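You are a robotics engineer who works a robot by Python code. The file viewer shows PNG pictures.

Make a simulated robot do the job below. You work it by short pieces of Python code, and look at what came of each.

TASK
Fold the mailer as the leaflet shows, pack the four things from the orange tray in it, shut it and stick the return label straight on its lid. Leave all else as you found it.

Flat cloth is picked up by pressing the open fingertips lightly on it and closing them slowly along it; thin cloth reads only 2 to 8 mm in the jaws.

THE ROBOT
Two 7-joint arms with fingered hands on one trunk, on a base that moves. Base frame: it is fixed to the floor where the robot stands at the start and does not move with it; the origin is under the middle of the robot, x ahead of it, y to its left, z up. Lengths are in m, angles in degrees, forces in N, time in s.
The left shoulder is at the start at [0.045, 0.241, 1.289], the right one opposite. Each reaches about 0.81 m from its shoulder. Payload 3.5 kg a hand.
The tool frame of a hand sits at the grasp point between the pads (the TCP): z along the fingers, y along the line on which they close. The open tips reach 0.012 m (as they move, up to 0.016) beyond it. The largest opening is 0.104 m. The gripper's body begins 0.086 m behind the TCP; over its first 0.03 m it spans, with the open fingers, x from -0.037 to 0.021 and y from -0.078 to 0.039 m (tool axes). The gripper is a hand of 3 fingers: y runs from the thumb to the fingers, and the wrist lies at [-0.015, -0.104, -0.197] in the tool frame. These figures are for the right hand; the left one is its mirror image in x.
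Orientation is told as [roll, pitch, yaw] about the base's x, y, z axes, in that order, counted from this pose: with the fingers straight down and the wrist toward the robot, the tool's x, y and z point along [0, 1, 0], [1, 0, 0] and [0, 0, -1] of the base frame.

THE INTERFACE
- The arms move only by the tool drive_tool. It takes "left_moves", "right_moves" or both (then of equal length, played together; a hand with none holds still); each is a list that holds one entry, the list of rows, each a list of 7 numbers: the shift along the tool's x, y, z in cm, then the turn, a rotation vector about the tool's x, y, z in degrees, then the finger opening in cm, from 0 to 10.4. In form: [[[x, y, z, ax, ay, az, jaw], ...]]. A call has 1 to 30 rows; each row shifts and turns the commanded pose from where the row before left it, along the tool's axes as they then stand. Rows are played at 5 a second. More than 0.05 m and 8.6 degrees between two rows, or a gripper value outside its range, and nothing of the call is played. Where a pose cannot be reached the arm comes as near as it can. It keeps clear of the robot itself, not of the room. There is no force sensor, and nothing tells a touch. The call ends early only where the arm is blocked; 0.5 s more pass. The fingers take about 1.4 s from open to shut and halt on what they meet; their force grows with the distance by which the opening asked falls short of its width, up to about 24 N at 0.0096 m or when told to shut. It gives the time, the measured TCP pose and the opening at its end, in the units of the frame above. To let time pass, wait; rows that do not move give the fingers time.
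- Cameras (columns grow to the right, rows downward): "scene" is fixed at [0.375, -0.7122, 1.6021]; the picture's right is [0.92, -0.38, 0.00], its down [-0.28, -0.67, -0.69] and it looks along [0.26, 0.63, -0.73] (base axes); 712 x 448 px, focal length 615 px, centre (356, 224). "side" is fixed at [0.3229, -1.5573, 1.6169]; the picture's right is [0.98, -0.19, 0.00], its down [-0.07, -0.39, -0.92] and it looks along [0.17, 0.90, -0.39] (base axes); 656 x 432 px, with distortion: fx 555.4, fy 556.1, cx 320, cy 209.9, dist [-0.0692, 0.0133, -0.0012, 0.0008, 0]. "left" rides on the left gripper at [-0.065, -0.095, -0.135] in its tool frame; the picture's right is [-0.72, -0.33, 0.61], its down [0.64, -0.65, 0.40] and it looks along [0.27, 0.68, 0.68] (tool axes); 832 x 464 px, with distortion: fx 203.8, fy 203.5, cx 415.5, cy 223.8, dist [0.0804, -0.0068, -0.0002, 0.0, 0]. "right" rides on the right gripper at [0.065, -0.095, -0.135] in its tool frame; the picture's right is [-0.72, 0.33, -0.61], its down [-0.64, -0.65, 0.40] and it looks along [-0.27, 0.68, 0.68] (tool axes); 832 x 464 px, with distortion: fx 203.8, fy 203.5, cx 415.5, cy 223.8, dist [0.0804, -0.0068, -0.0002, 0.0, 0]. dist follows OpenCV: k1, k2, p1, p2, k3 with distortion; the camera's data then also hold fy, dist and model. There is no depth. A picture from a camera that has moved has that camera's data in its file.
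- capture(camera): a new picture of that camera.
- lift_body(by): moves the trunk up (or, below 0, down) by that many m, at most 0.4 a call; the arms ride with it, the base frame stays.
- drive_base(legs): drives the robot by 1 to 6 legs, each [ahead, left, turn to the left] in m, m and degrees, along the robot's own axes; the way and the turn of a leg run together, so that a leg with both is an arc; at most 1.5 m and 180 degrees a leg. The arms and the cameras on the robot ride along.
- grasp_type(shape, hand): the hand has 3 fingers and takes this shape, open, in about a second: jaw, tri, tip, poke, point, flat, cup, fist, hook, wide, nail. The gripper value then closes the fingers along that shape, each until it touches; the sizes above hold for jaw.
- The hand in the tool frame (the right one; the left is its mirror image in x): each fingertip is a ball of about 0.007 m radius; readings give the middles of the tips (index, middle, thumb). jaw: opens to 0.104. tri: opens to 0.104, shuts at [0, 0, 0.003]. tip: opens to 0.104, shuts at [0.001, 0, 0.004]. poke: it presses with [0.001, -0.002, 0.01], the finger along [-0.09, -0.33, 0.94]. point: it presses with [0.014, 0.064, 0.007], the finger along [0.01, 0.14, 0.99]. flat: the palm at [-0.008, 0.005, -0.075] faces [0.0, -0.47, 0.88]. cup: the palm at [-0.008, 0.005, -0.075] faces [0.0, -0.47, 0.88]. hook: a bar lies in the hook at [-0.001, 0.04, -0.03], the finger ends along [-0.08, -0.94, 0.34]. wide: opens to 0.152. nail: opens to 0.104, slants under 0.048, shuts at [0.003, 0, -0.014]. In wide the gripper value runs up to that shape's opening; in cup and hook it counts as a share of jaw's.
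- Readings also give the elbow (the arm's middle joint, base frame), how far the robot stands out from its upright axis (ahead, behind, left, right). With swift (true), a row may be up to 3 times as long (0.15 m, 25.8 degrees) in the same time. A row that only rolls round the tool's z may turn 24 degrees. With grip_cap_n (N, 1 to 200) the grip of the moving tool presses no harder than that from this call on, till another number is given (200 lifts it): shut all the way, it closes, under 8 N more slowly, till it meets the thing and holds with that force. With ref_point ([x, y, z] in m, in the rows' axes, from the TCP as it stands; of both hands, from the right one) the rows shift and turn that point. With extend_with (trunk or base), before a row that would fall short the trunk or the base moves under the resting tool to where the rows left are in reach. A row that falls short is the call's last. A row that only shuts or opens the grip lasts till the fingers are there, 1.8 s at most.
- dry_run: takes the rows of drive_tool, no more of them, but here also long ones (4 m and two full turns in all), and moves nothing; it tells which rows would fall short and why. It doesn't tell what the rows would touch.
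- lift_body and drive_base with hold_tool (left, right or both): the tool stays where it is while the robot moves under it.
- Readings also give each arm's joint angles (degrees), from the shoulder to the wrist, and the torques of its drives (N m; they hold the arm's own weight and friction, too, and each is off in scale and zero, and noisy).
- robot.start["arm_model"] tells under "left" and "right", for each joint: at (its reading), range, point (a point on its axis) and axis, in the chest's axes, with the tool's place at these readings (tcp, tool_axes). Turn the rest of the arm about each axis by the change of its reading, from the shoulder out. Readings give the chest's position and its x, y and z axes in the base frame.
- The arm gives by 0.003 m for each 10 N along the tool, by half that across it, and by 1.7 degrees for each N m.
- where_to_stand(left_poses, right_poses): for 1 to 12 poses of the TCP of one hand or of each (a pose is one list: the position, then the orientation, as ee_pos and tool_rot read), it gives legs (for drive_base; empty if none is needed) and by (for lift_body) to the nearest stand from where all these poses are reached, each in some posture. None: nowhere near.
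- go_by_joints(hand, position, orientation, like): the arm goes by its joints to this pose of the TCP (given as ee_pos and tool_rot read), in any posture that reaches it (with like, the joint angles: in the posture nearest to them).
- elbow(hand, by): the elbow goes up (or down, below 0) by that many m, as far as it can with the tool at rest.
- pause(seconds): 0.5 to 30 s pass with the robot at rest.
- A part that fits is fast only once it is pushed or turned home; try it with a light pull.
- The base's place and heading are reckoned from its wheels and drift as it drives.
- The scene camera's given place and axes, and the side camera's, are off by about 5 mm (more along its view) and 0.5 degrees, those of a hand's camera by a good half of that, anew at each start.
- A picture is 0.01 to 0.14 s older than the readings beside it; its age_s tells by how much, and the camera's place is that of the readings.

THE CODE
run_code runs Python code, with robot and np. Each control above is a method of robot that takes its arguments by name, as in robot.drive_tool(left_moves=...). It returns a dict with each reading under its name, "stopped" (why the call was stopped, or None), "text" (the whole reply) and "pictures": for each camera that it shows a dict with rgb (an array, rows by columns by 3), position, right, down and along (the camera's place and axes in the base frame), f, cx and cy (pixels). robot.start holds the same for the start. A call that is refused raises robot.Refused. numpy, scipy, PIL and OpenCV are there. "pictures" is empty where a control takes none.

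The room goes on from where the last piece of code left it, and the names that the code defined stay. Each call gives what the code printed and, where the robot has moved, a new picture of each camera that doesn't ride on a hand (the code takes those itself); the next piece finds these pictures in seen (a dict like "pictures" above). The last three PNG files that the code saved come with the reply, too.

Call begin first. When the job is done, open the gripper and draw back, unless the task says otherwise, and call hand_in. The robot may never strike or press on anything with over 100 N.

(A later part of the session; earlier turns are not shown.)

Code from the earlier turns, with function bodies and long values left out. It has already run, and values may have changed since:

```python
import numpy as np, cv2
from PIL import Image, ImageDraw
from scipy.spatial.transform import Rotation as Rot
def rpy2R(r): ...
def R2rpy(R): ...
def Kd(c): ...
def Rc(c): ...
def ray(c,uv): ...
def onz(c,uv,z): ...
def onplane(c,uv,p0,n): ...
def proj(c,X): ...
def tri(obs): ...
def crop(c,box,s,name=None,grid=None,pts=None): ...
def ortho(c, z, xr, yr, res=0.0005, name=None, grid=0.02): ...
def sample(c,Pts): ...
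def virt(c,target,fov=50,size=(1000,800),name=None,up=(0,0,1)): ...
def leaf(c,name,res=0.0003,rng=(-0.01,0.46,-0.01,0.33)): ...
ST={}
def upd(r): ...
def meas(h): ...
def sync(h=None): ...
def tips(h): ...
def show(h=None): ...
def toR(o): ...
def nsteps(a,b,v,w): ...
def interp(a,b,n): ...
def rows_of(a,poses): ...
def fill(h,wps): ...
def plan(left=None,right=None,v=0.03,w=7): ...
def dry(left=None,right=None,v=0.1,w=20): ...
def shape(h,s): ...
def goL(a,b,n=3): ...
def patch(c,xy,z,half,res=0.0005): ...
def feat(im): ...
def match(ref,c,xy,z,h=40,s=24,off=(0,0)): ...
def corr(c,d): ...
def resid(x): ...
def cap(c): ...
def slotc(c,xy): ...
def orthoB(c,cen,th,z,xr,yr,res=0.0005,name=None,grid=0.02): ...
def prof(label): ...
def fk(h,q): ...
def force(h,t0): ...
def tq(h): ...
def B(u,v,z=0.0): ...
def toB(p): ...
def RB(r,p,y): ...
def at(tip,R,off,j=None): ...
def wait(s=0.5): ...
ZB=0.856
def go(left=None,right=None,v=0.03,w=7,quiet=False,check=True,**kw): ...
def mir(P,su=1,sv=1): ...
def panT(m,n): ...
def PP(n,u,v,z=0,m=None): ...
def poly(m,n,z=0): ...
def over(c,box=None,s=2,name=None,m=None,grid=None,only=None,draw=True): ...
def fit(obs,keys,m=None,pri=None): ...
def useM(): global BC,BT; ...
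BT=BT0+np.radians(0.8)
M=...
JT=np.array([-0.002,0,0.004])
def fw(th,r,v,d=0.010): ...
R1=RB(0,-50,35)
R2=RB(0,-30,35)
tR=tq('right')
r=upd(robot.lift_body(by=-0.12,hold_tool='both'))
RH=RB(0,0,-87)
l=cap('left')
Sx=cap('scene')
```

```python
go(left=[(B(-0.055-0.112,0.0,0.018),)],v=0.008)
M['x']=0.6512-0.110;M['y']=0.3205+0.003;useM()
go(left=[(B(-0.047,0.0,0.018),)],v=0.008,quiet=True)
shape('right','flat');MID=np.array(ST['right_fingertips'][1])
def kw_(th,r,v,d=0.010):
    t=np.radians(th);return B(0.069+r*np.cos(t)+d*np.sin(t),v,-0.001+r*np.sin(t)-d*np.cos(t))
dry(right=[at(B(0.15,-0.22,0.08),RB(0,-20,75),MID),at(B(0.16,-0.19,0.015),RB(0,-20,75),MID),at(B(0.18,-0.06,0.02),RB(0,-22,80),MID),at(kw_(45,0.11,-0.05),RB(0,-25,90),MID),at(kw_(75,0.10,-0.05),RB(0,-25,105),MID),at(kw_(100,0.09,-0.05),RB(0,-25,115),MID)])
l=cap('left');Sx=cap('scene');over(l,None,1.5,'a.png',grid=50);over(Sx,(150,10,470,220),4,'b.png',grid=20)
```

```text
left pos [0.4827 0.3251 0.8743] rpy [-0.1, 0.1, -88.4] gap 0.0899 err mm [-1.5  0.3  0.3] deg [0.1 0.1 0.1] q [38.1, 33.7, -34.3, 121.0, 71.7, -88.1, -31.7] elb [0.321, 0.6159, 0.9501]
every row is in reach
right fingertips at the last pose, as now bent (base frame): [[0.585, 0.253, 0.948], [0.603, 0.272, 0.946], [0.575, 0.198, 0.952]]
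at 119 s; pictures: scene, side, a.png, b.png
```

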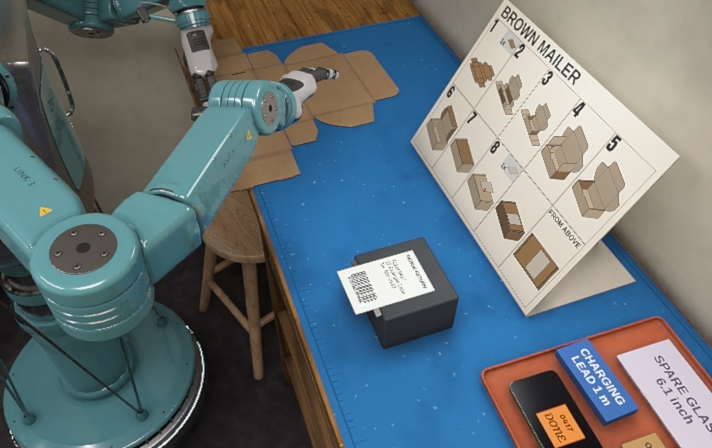

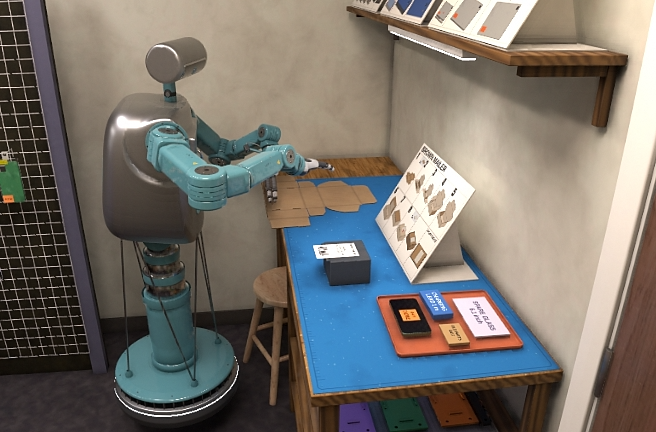

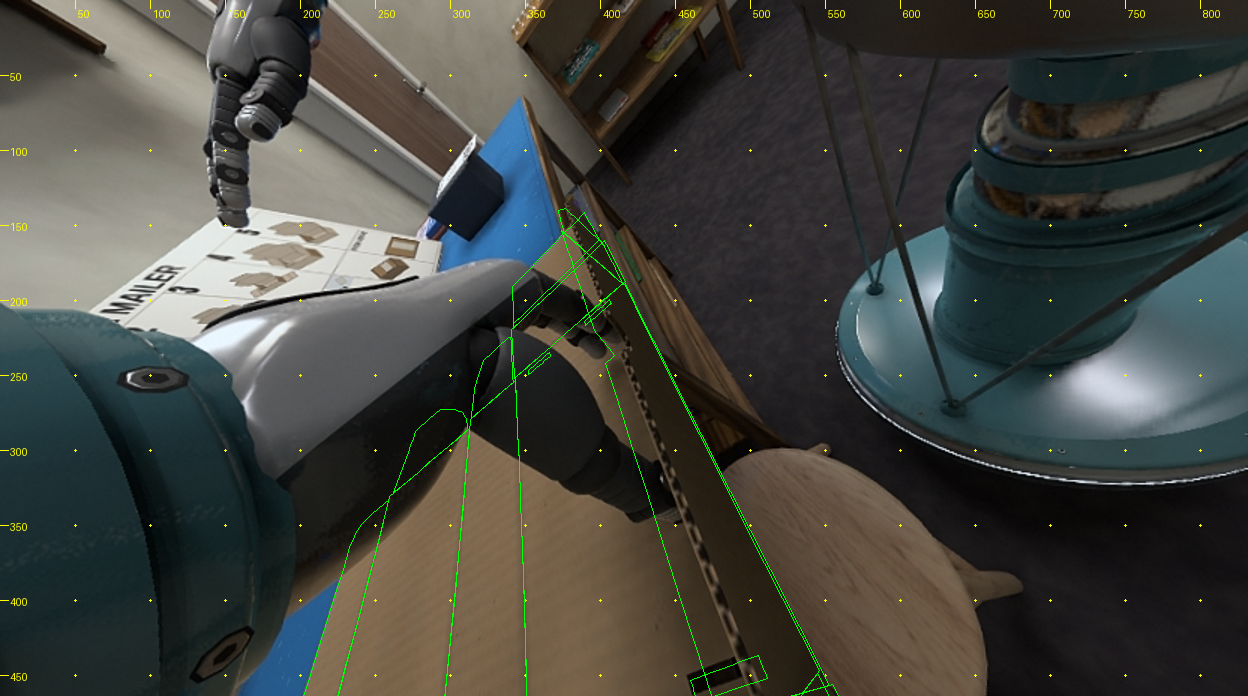

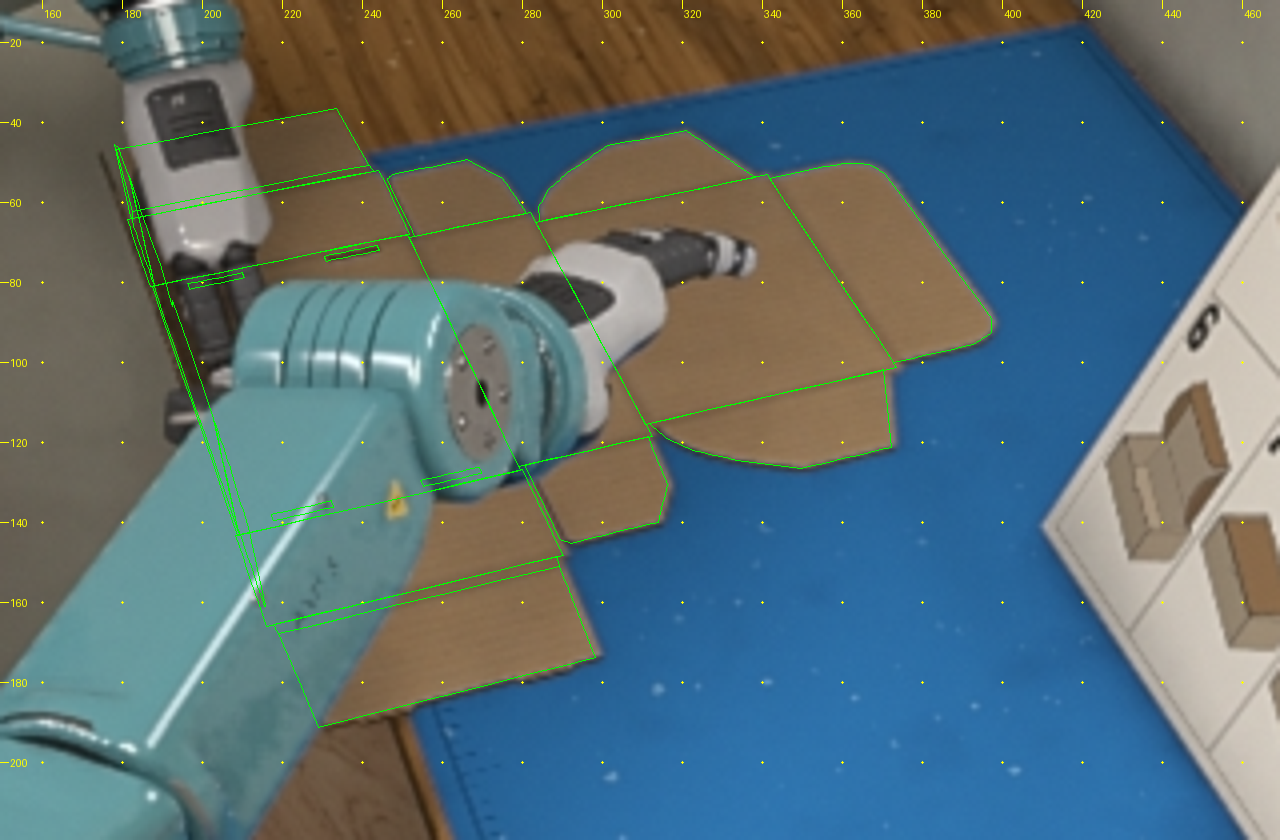

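```python
go(right=[at(B(0.19,-0.20,0.10),RB(0,-20,70),MID),at(B(0.20,-0.185,0.02),RB(0,-21,78),MID)],v=0.025);print(toB(tips('right')))
go(left=[(B(-0.050,0.0,0.011),),(B(-0.051,0.0,-0.002),)],v=0.003);print(toB(tips('left')))
rr=cap('right');Sx=cap('scene');Dx=cap('side');m=dict(M);m['ry']=-18;m['z']=ZB+0.005
over(rr,None,1.5,'a.png',m=m,grid=50);over(Dx,(220,120,420,260),6,'b.png',m=m,grid=20)
```

```text
right pos [0.7032 0.0482 0.8242] rpy [0.1, -20.9, 76.5] gap 0.0 err mm [-1.2  0.4  0. ] deg [-0.1  0.1  0. ] q [68.5, 33.4, -67.5, 51.0, 127.3, -59.4, -85.2] elb [0.4121, -0.166, 1.0384]
[[ 0.1755 -0.1891  0.0257]
 [ 0.1988 -0.1832  0.0245]
 [ 0.1369 -0.2285  0.0318]]
left pos [0.49   0.3248 0.8584] rpy [0.0, -1.1, -88.6] gap 0.0895 err mm [-0.2 -0.   4.4] deg [-1.1 -0.  -0.1] q [36.7, 33.6, -34.6, 118.3, 71.3, -85.5, -35.0] elb [0.3184, 0.6118, 0.9463]
[[-0.0544 -0.0518 -0.    ]
 [-0.0379 -0.0507 -0.0005]
 [-0.0544  0.0522 -0.0017]]
at 124 s; pictures: scene, side, a.png, b.png
```

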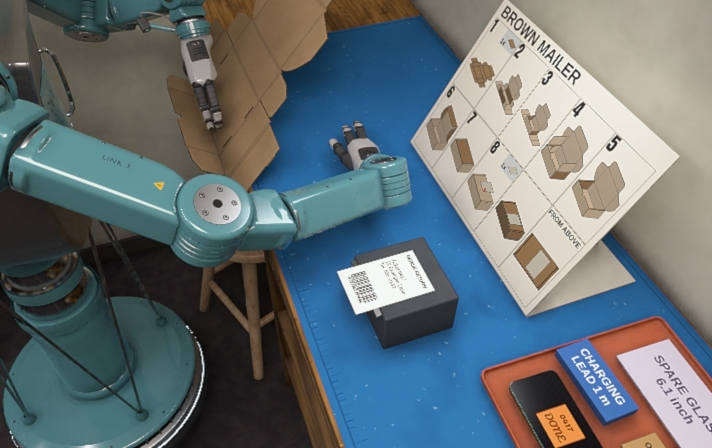

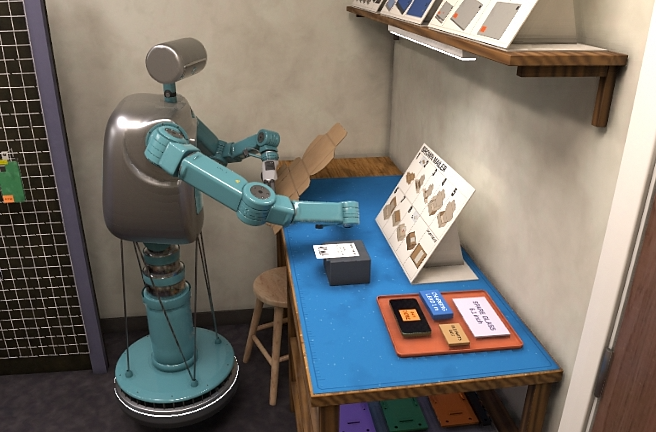

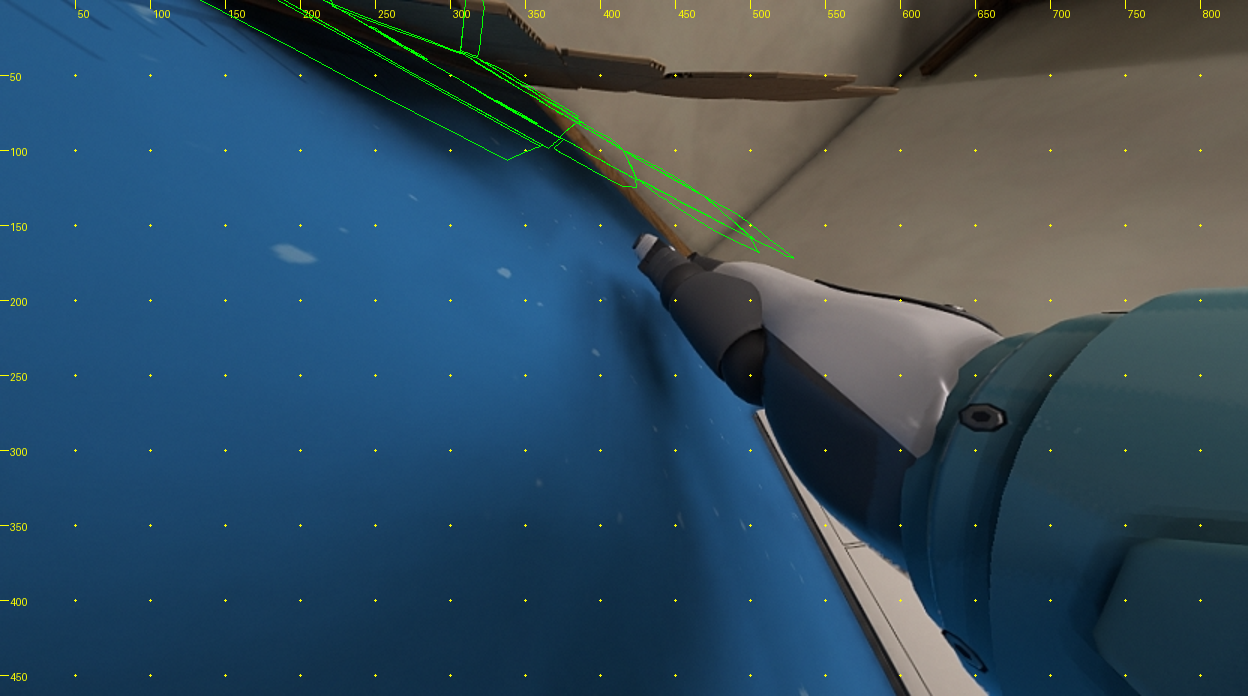

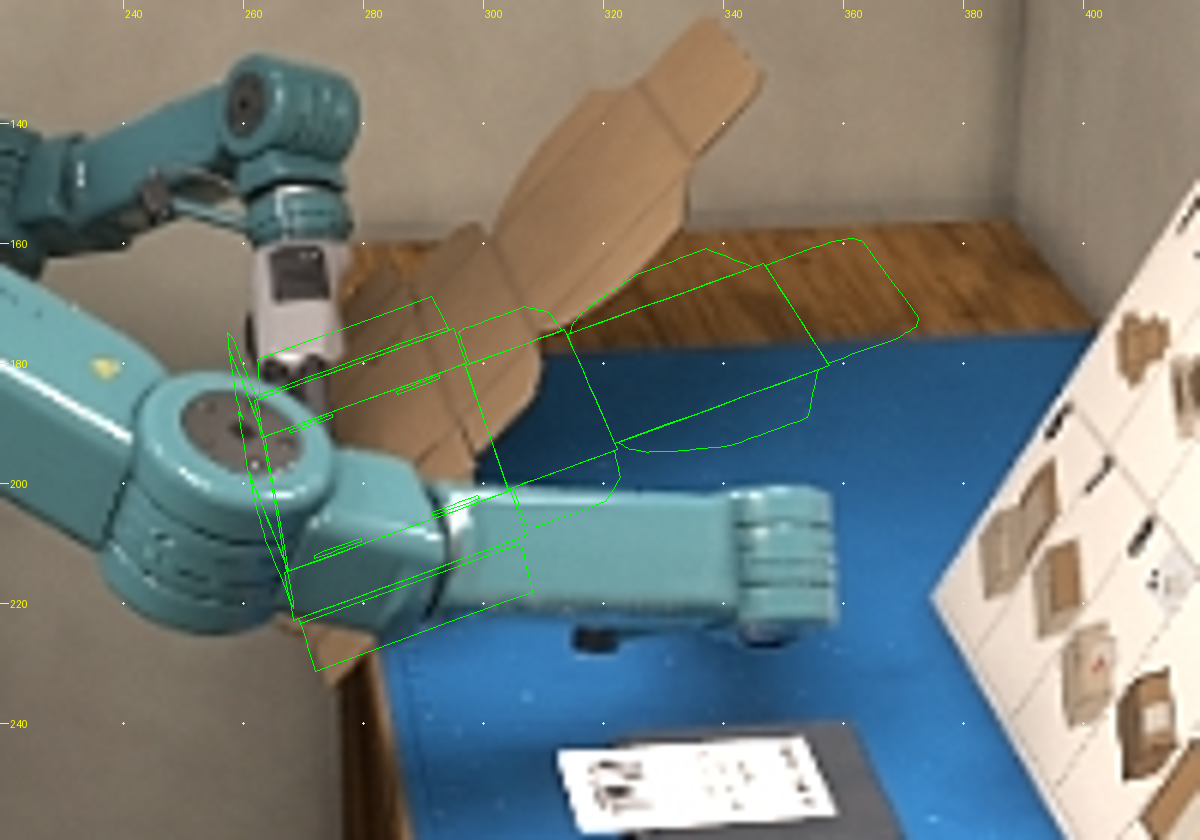

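```python
l=cap('left');m=dict(M);m['ry']=-48;m['z']=ZB+0.012;m['x']=0.527
over(Sx,(150,0,370,220),5,'a.png',m=m,grid=20);over(l,None,1.5,'b.png',m=m,grid=50);over(Dx,(240,110,380,250),7,'c.png',m=m,grid=20)
print(ST['text'])
```

```text
time_s: 123.7
left_ee_pos: [0.49, 0.3248, 0.8584]
left_tool_rot: [0.0, -1.1, -88.6]
left_finger_gap: 0.0895
left_shape: jaw
left_fingertips: [[-0.0058, 0.0515, 0.0034], [0.0108, 0.0512, 0.0039], [-0.0006, -0.0524, 0.0031]]
left_joint angles: [36.7, 33.6, -34.6, 118.3, 71.3, -85.5, -35.0]
left_joint torques: [5.39, 2.71, 2.06, 0.12, -0.74, -0.24, 0.03]
left_elbow: [0.3184, 0.6118, 0.9463]
right_ee_pos: [0.7028, 0.0479, 0.8246]
right_tool_rot: [0.3, -20.7, 76.3]
right_finger_gap: 0.0
right_shape: flat
right_fingertips: [[0.0108, 0.0966, -0.0246], [-0.0108, 0.1061, -0.0198], [0.0407, 0.056, -0.0467]]
right_joint angles: [68.5, 33.5, -67.6, 51.3, 127.1, -59.2, -84.9]
right_joint torques: [10.46, 2.24, 4.63, 2.42, 0.66, -0.05, 0.09]
right_elbow: [0.4121, -0.166, 1.0384]
left joints allow a turn about the tool's z of: [170.0, -110.0]
trunk travel left (down, up): [-0.265, 0.489]
robot x, y, heading: [0.0959, 0.218, 0.5]
stands out: [0.644, 0.24, 0.468, 0.454]
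chest position: [0.1555, 0.2185, 1.171]
chest axes: [[0.9876, 0.0026, -0.1571], [-0.0027, 1.0, 0.0], [0.1571, 0.0005, 0.9876]]
at 124 s; pictures: a.png, b.png, c.png
```

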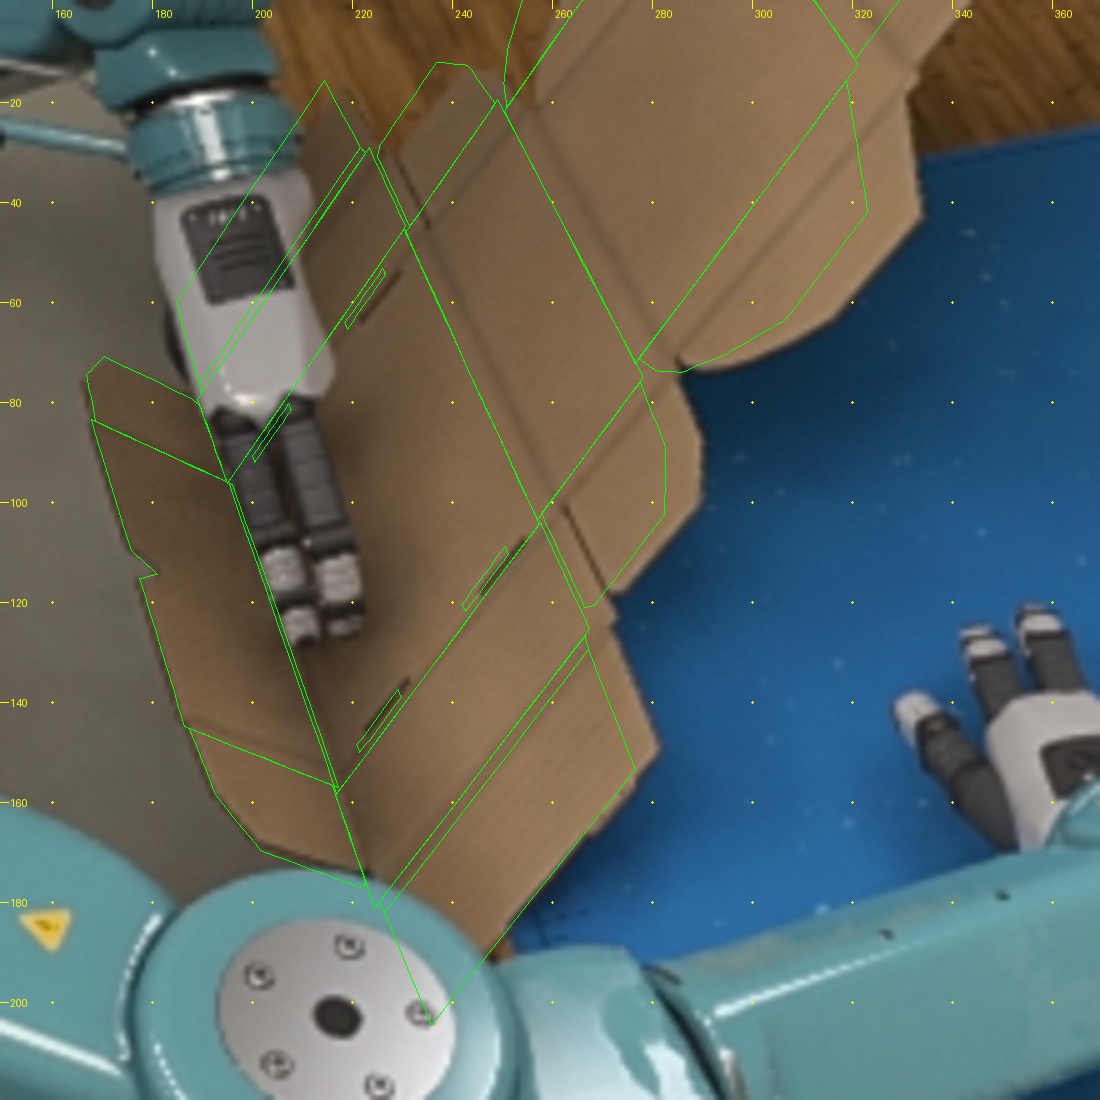

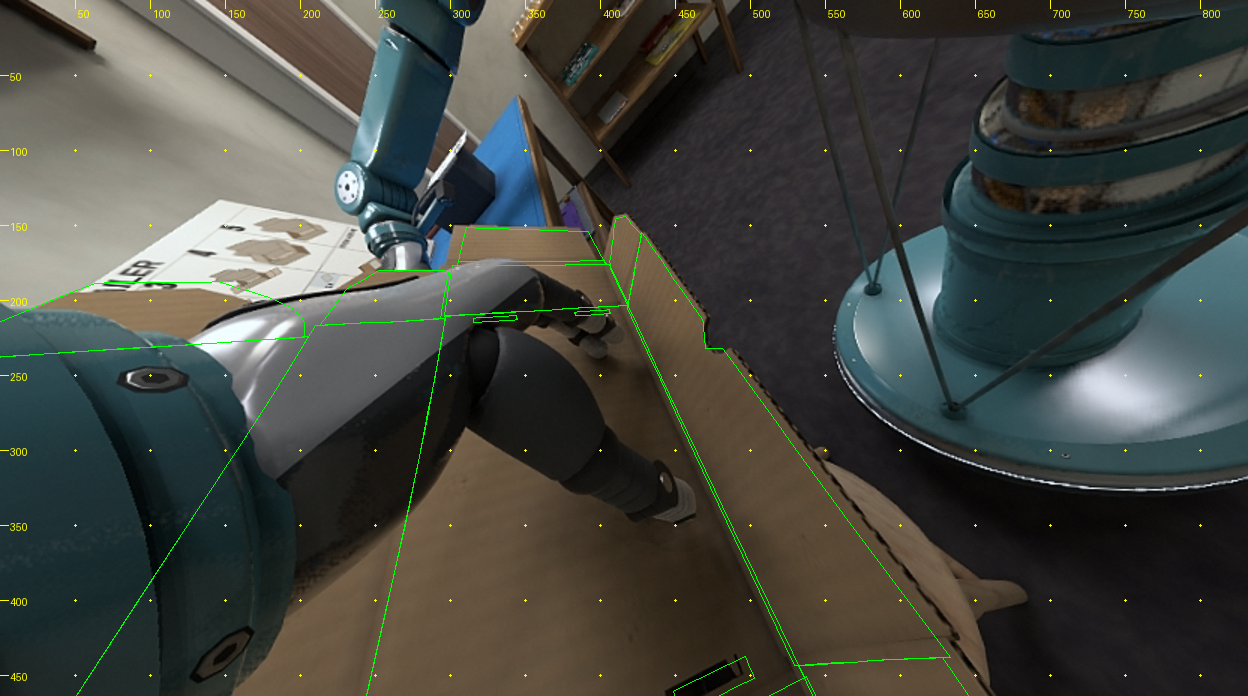

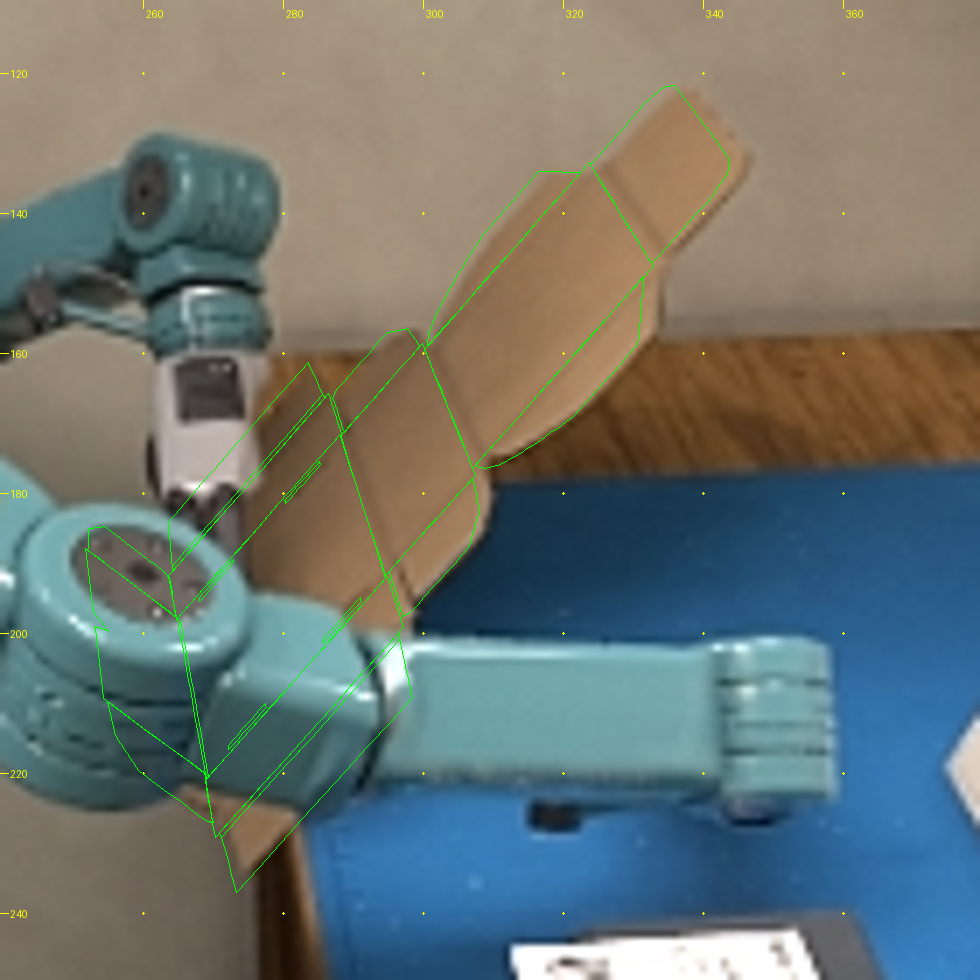

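```python
MID=np.array(ST['right_fingertips'][1])
go(right=[at(B(0.19,-0.08,0.013),RB(0,-21,82),MID)],v=0.015);print(toB(tips('right')))
go(left=[(B(-0.051,0.0,0.004),),],v=0.001);print(toB(tips('left')))
a=cap('side')
go(left=[(B(-0.050,0.0,0.009),),],v=0.001);print(toB(tips('left')))
b=cap('side')
Image.fromarray(np.hstack([np.array(crop(c,(240,110,380,250),5)) for c in (a,b)])).save('a.png')
```

```text
right pos [0.7028 0.1484 0.8127] rpy [0.2, -21.2, 80.0] gap 0.0 err mm [-0.5 -1.3  0.2] deg [ 0.2  0.2 -0.4] q [70.1, 21.9, -72.5, 47.7, 126.3, -53.7, -83.3] elb [0.4362, -0.1108, 1.0363]
[[ 0.1675 -0.089   0.0146]
 [ 0.1904 -0.0817  0.0135]
 [ 0.1312 -0.13    0.0206]]
left pos [0.4879 0.3244 0.8622] rpy [-0.4, -0.3, -89.0] gap 0.0895 err mm [-2.3 -0.4  2.2] deg [-0.3  0.4 -0.5] q [37.4, 33.4, -34.8, 118.4, 71.6, -86.5, -34.4] elb [0.3192, 0.6117, 0.9461]
[[-0.0569 -0.0522  0.0031]
 [-0.0404 -0.0515  0.0028]
 [-0.0562  0.0518  0.0028]]
left pos [0.4917 0.3246 0.8648] rpy [-0.5, -0.1, -88.5] gap 0.0903 err mm [ 0.5 -0.2 -0.2] deg [-0.1  0.5 -0. ] q [38.3, 33.3, -34.9, 118.3, 71.6, -87.2, -33.6] elb [0.3245, 0.612, 0.9535]
[[-0.0527 -0.0519  0.0055]
 [-0.0362 -0.0511  0.0052]
 [-0.0529  0.0521  0.0056]]
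at 130 s; pictures: scene, side, a.png
```

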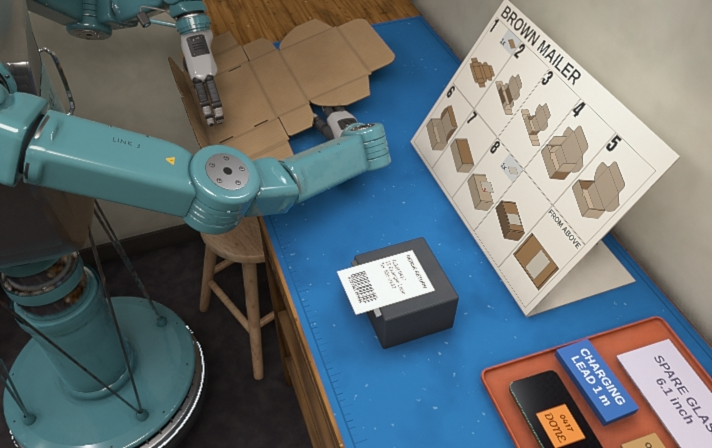

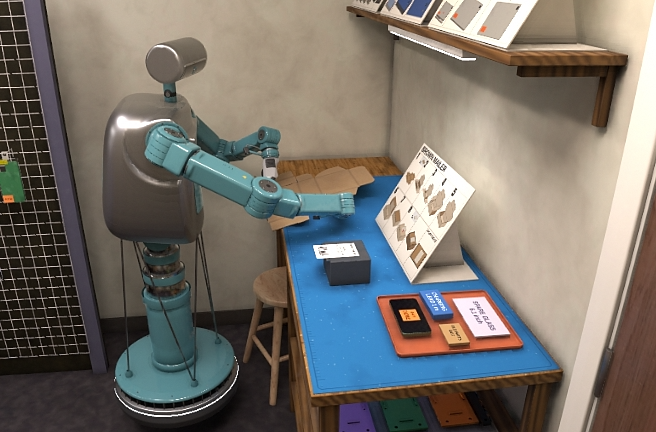

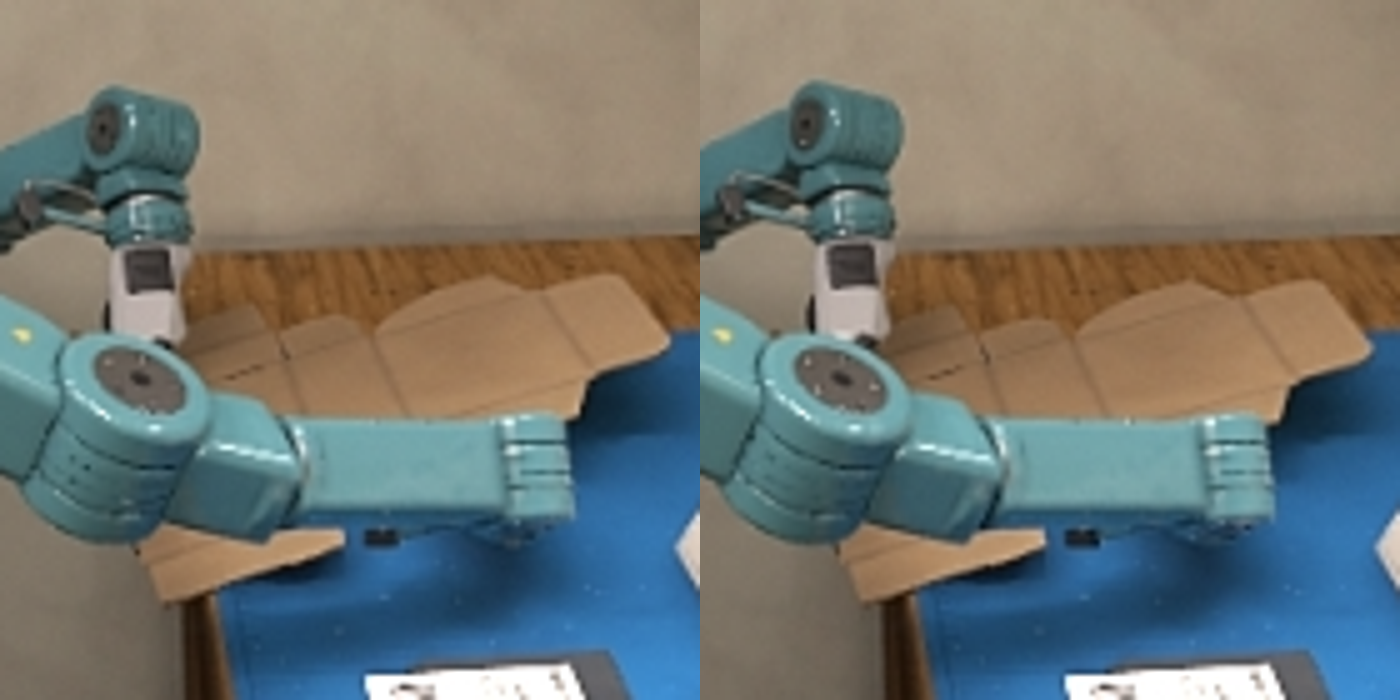

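```python
def lean(R,a): return Rot.from_rotvec(np.array([-np.sin(BT),np.cos(BT),0])*np.radians(a)).as_matrix()@R
RH=lean(RB(0,0,-88),-12)
go(left=[(B(-0.048,0.0,0.03),),(B(0.022,-0.01,0.045),RH)],v=0.008);tL=tq('left')
go(left=[(B(0.024,-0.01,0.02),),(B(0.024,-0.01,0.001),)],v=0.004);print(toB(tips('left')),force('left',tL))
l=cap('left');Sx=cap('scene');rr=cap('right');M.update(F=83,K=20,lid=5)
over(Sx,(150,0,430,220),4,'a.png',grid=20);over(l,None,1.5,'b.png',grid=50);over(rr,None,1.5,'c.png',grid=50)
```

```text
left pos [0.5627 0.313  0.9005] rpy [11.5, -0.6, -89.7] gap 0.0903 err mm [-0.2  0.1 -0.5] deg [-0.2  0.5 -0.2] q [47.0, 29.5, -35.7, 112.3, 67.4, -84.7, -40.2] elb [0.3604, 0.5924, 0.9668]
left pos [0.564  0.3112 0.8647] rpy [12.0, -0.9, -89.4] gap 0.0877 err mm [-0.9 -1.7  7.7] deg [-0.5 -0.   0.1] q [42.6, 29.2, -36.3, 109.9, 64.5, -80.5, -44.3] elb [0.3452, 0.5932, 0.9532]
[[ 0.0215 -0.0644  0.0051]
 [ 0.0361 -0.0644  0.0082]
 [ 0.0225  0.0423  0.0069]] [-1.0268  2.5099 18.5696]
at 136 s; pictures: scene, side, a.png, b.png, c.png
```

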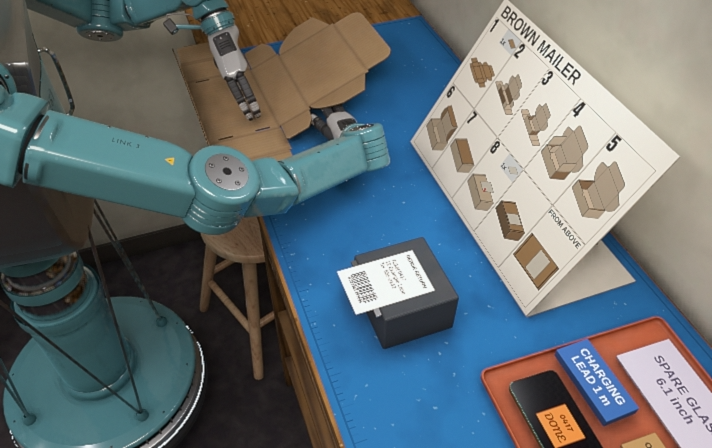

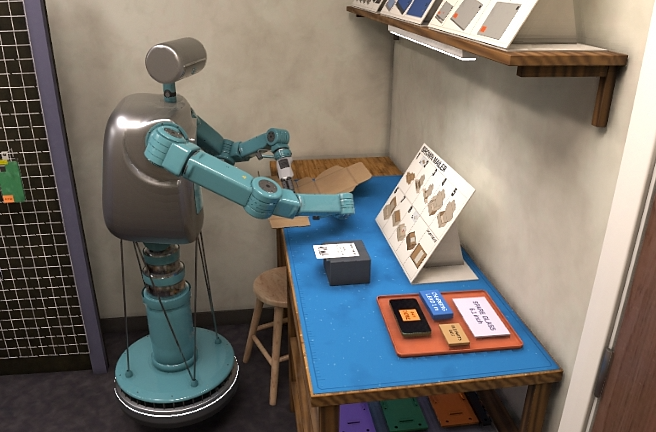

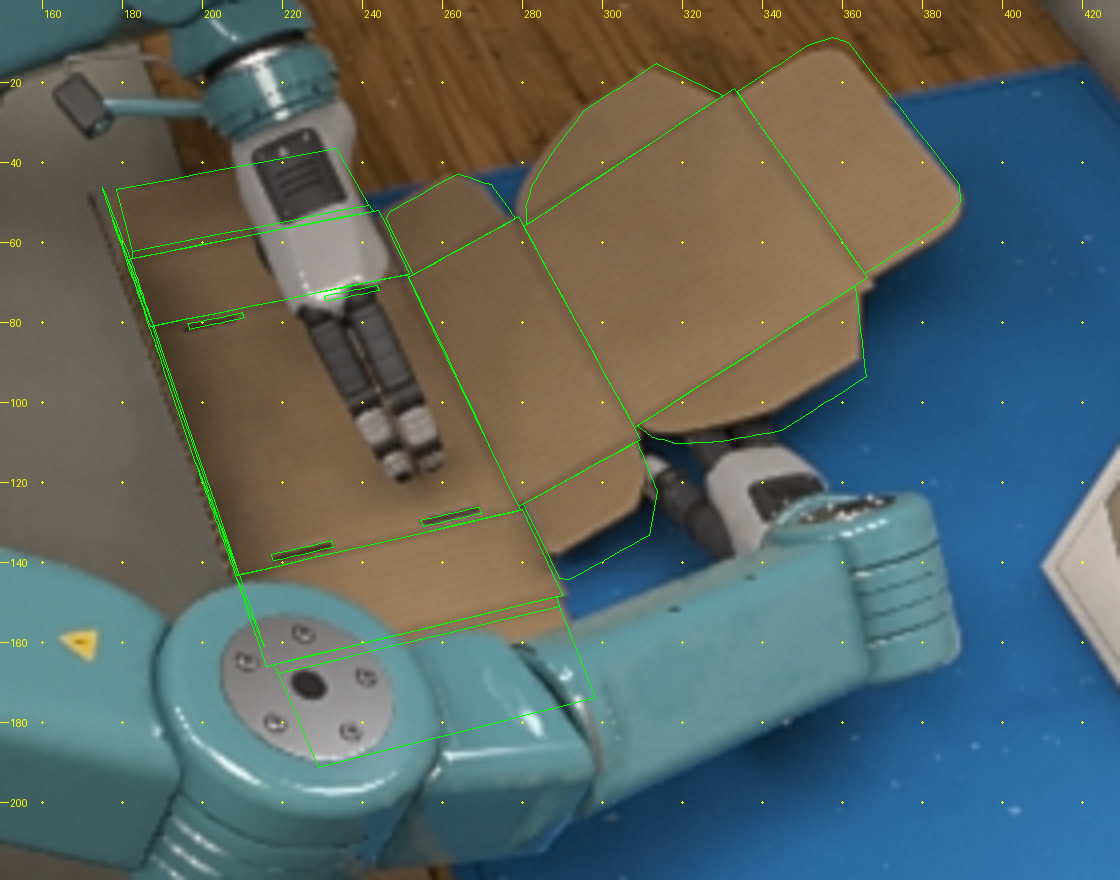

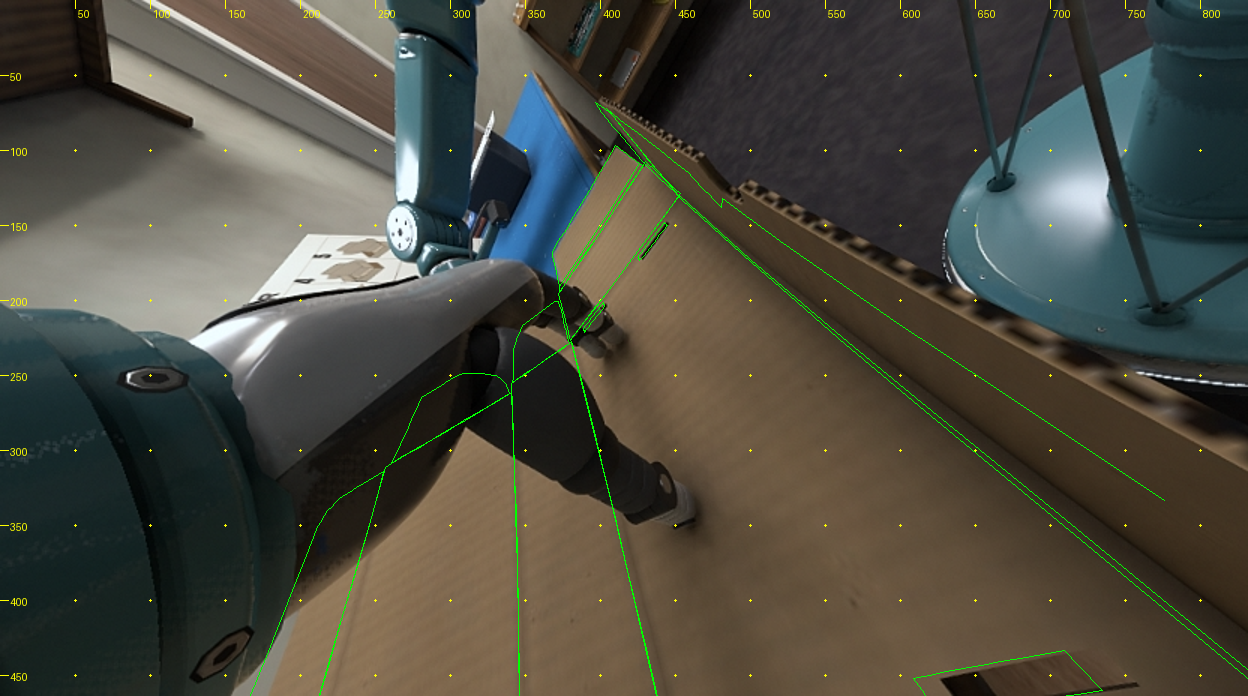

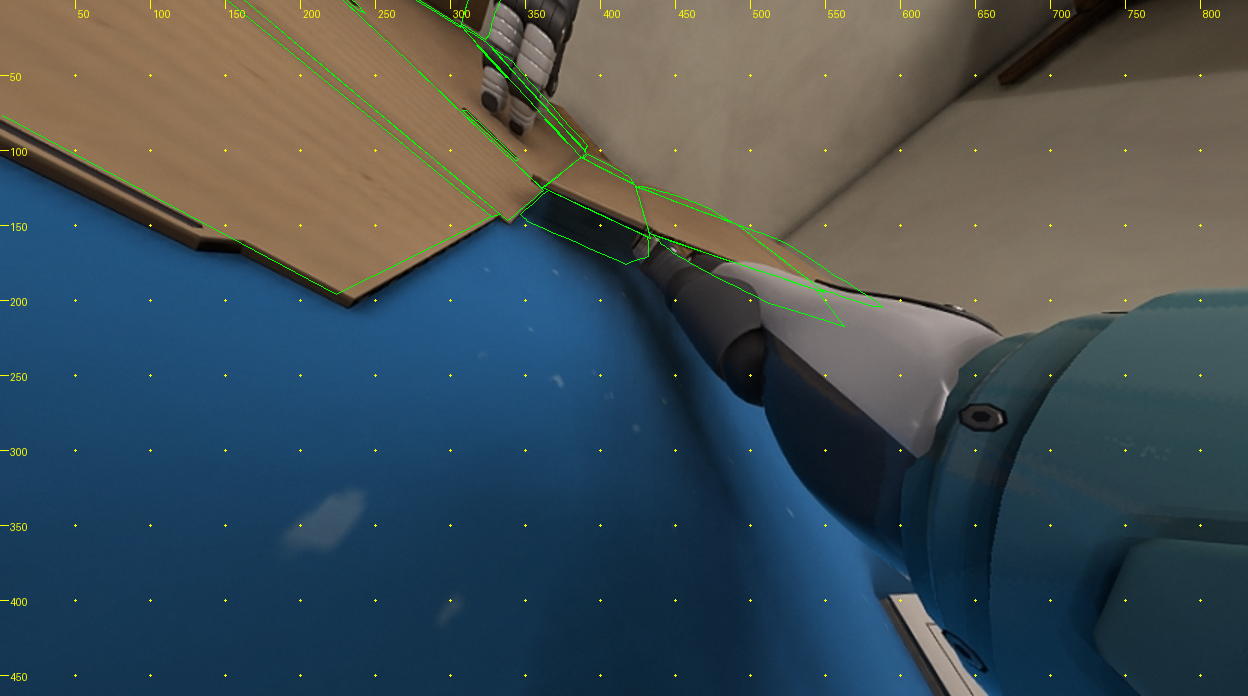

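```python
M=fit([(l,('F',-.137,-.01),(465,104)),(l,('F',-.137,.01),(493,124)),(l,('eFR',-.119,-.17),(398,66))],['F']);FLOG=[(104,90),(ST['time_s'],M['F'])]
tR=tq('right')
go(right=[at(kw_(20,0.12,-0.06),RB(0,-22,86),MID),at(kw_(35,0.115,-0.04),RB(0,-23,95),MID),at(kw_(50,0.10,-0.02,0.02),RB(0,-24,105),MID)],v=0.01);print(toB(tips('right')),force('right',tR))
l=cap('left');Sx=cap('scene');rr=cap('right');M.update(K=55,lid=15)
over(Sx,(150,0,430,220),4,'a.png',grid=20);over(cap('side'),(240,110,380,250),6,'b.png',grid=20);over(rr,None,1.5,'c.png',grid=50)
```

```text
{'F': 79.1} res [ 1.9  1.5 -1.4 -2.5  4.7  5.3]
NOT RUN (chunk 0 of 10 rows): right hand would fall short: row 8, 9, 10 (row 8: the arm is stretched; short by 0.005 m and 2.0 degrees; the last pose is in reach with the trunk moved by -0.15 m; with extend_with the robot looks for a place from which the rows are in reach)
right fingertips at the last pose, as now bent (base frame): [[0.67, 0.283, 0.92], [0.69, 0.3, 0.918], [0.652, 0.232, 0.924]]
Traceback (most recent call last):
  File "code31", line 4, in <module>
    go(right=[at(kw_(20,0.12,-0.06),RB(0,-22,86),MID),at(kw_(35,0.115,-0.04),RB(0,-23,95),MID),at(kw_(50,0.10,-0.02,0.02),RB(0,-24,105),MID)],v=0.01);print(toB(tips('right')),force('right',tR))
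    ~~^^^^^^^^^^^^^^^^^^^^^^^^^^^^^^^^^^^^^^^^^^^^^^^^^^^^^^^^^^^^^^^^^^^^^^^^^^^^^^^^^^^^^^^^^^^^^^^^^^^^^^^^^^^^^^^^^^^^^^^^^^^^^^^^^^^^^^^^^^^^^^^
RuntimeError: reach
at 136 s; pictures: scene, side
```

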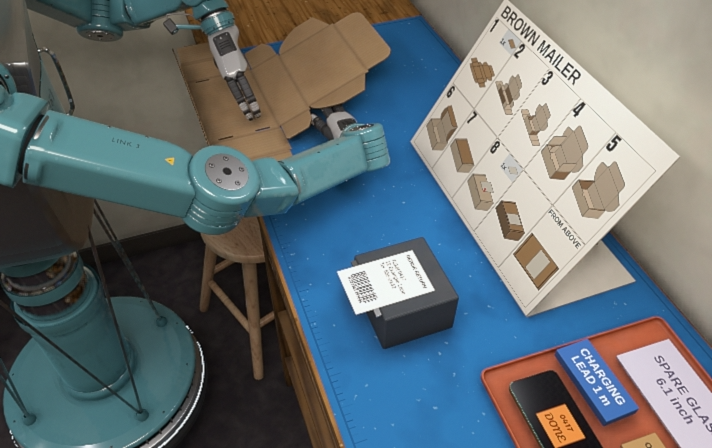

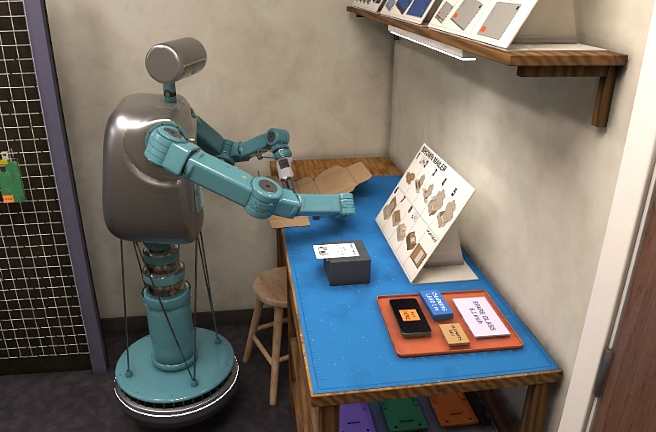

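```python
go(right=[at(kw_(20,0.12,-0.07),RB(0,-22,84),MID),at(kw_(35,0.115,-0.06),RB(0,-23,88),MID),at(kw_(50,0.105,-0.05,0.02),RB(0,-24,95),MID),at(kw_(68,0.085,-0.03,0.025),RB(0,-24,103),MID)],v=0.01);print(toB(tips('right')),force('right',tR))
l=cap('left');Sx=cap('scene');rr=cap('right');M.update(K=65,lid=15)
over(Sx,(150,0,430,220),4,'a.png',grid=20);over(cap('side'),(240,110,380,250),6,'b.png',grid=20);over(rr,None,1.5,'c.png',grid=50)
```

```text
right pos [0.6699 0.1971 0.865 ] rpy [0.1, -24.5, 101.0] gap 0.0959 err mm [-1.7 -4.   1.8] deg [ 0.5  0.2 -0.5] q [76.3, 10.8, -69.7, 34.4, 127.5, -75.8, -93.5] elb [0.458, -0.051, 1.0606]
[[ 0.1065 -0.0511  0.0737]
 [ 0.1235 -0.0345  0.0707]
 [ 0.0819 -0.1026  0.0742]] [ 2.0323 -6.859   3.7335]
at 139 s; pictures: scene, side, a.png, b.png, c.png
```

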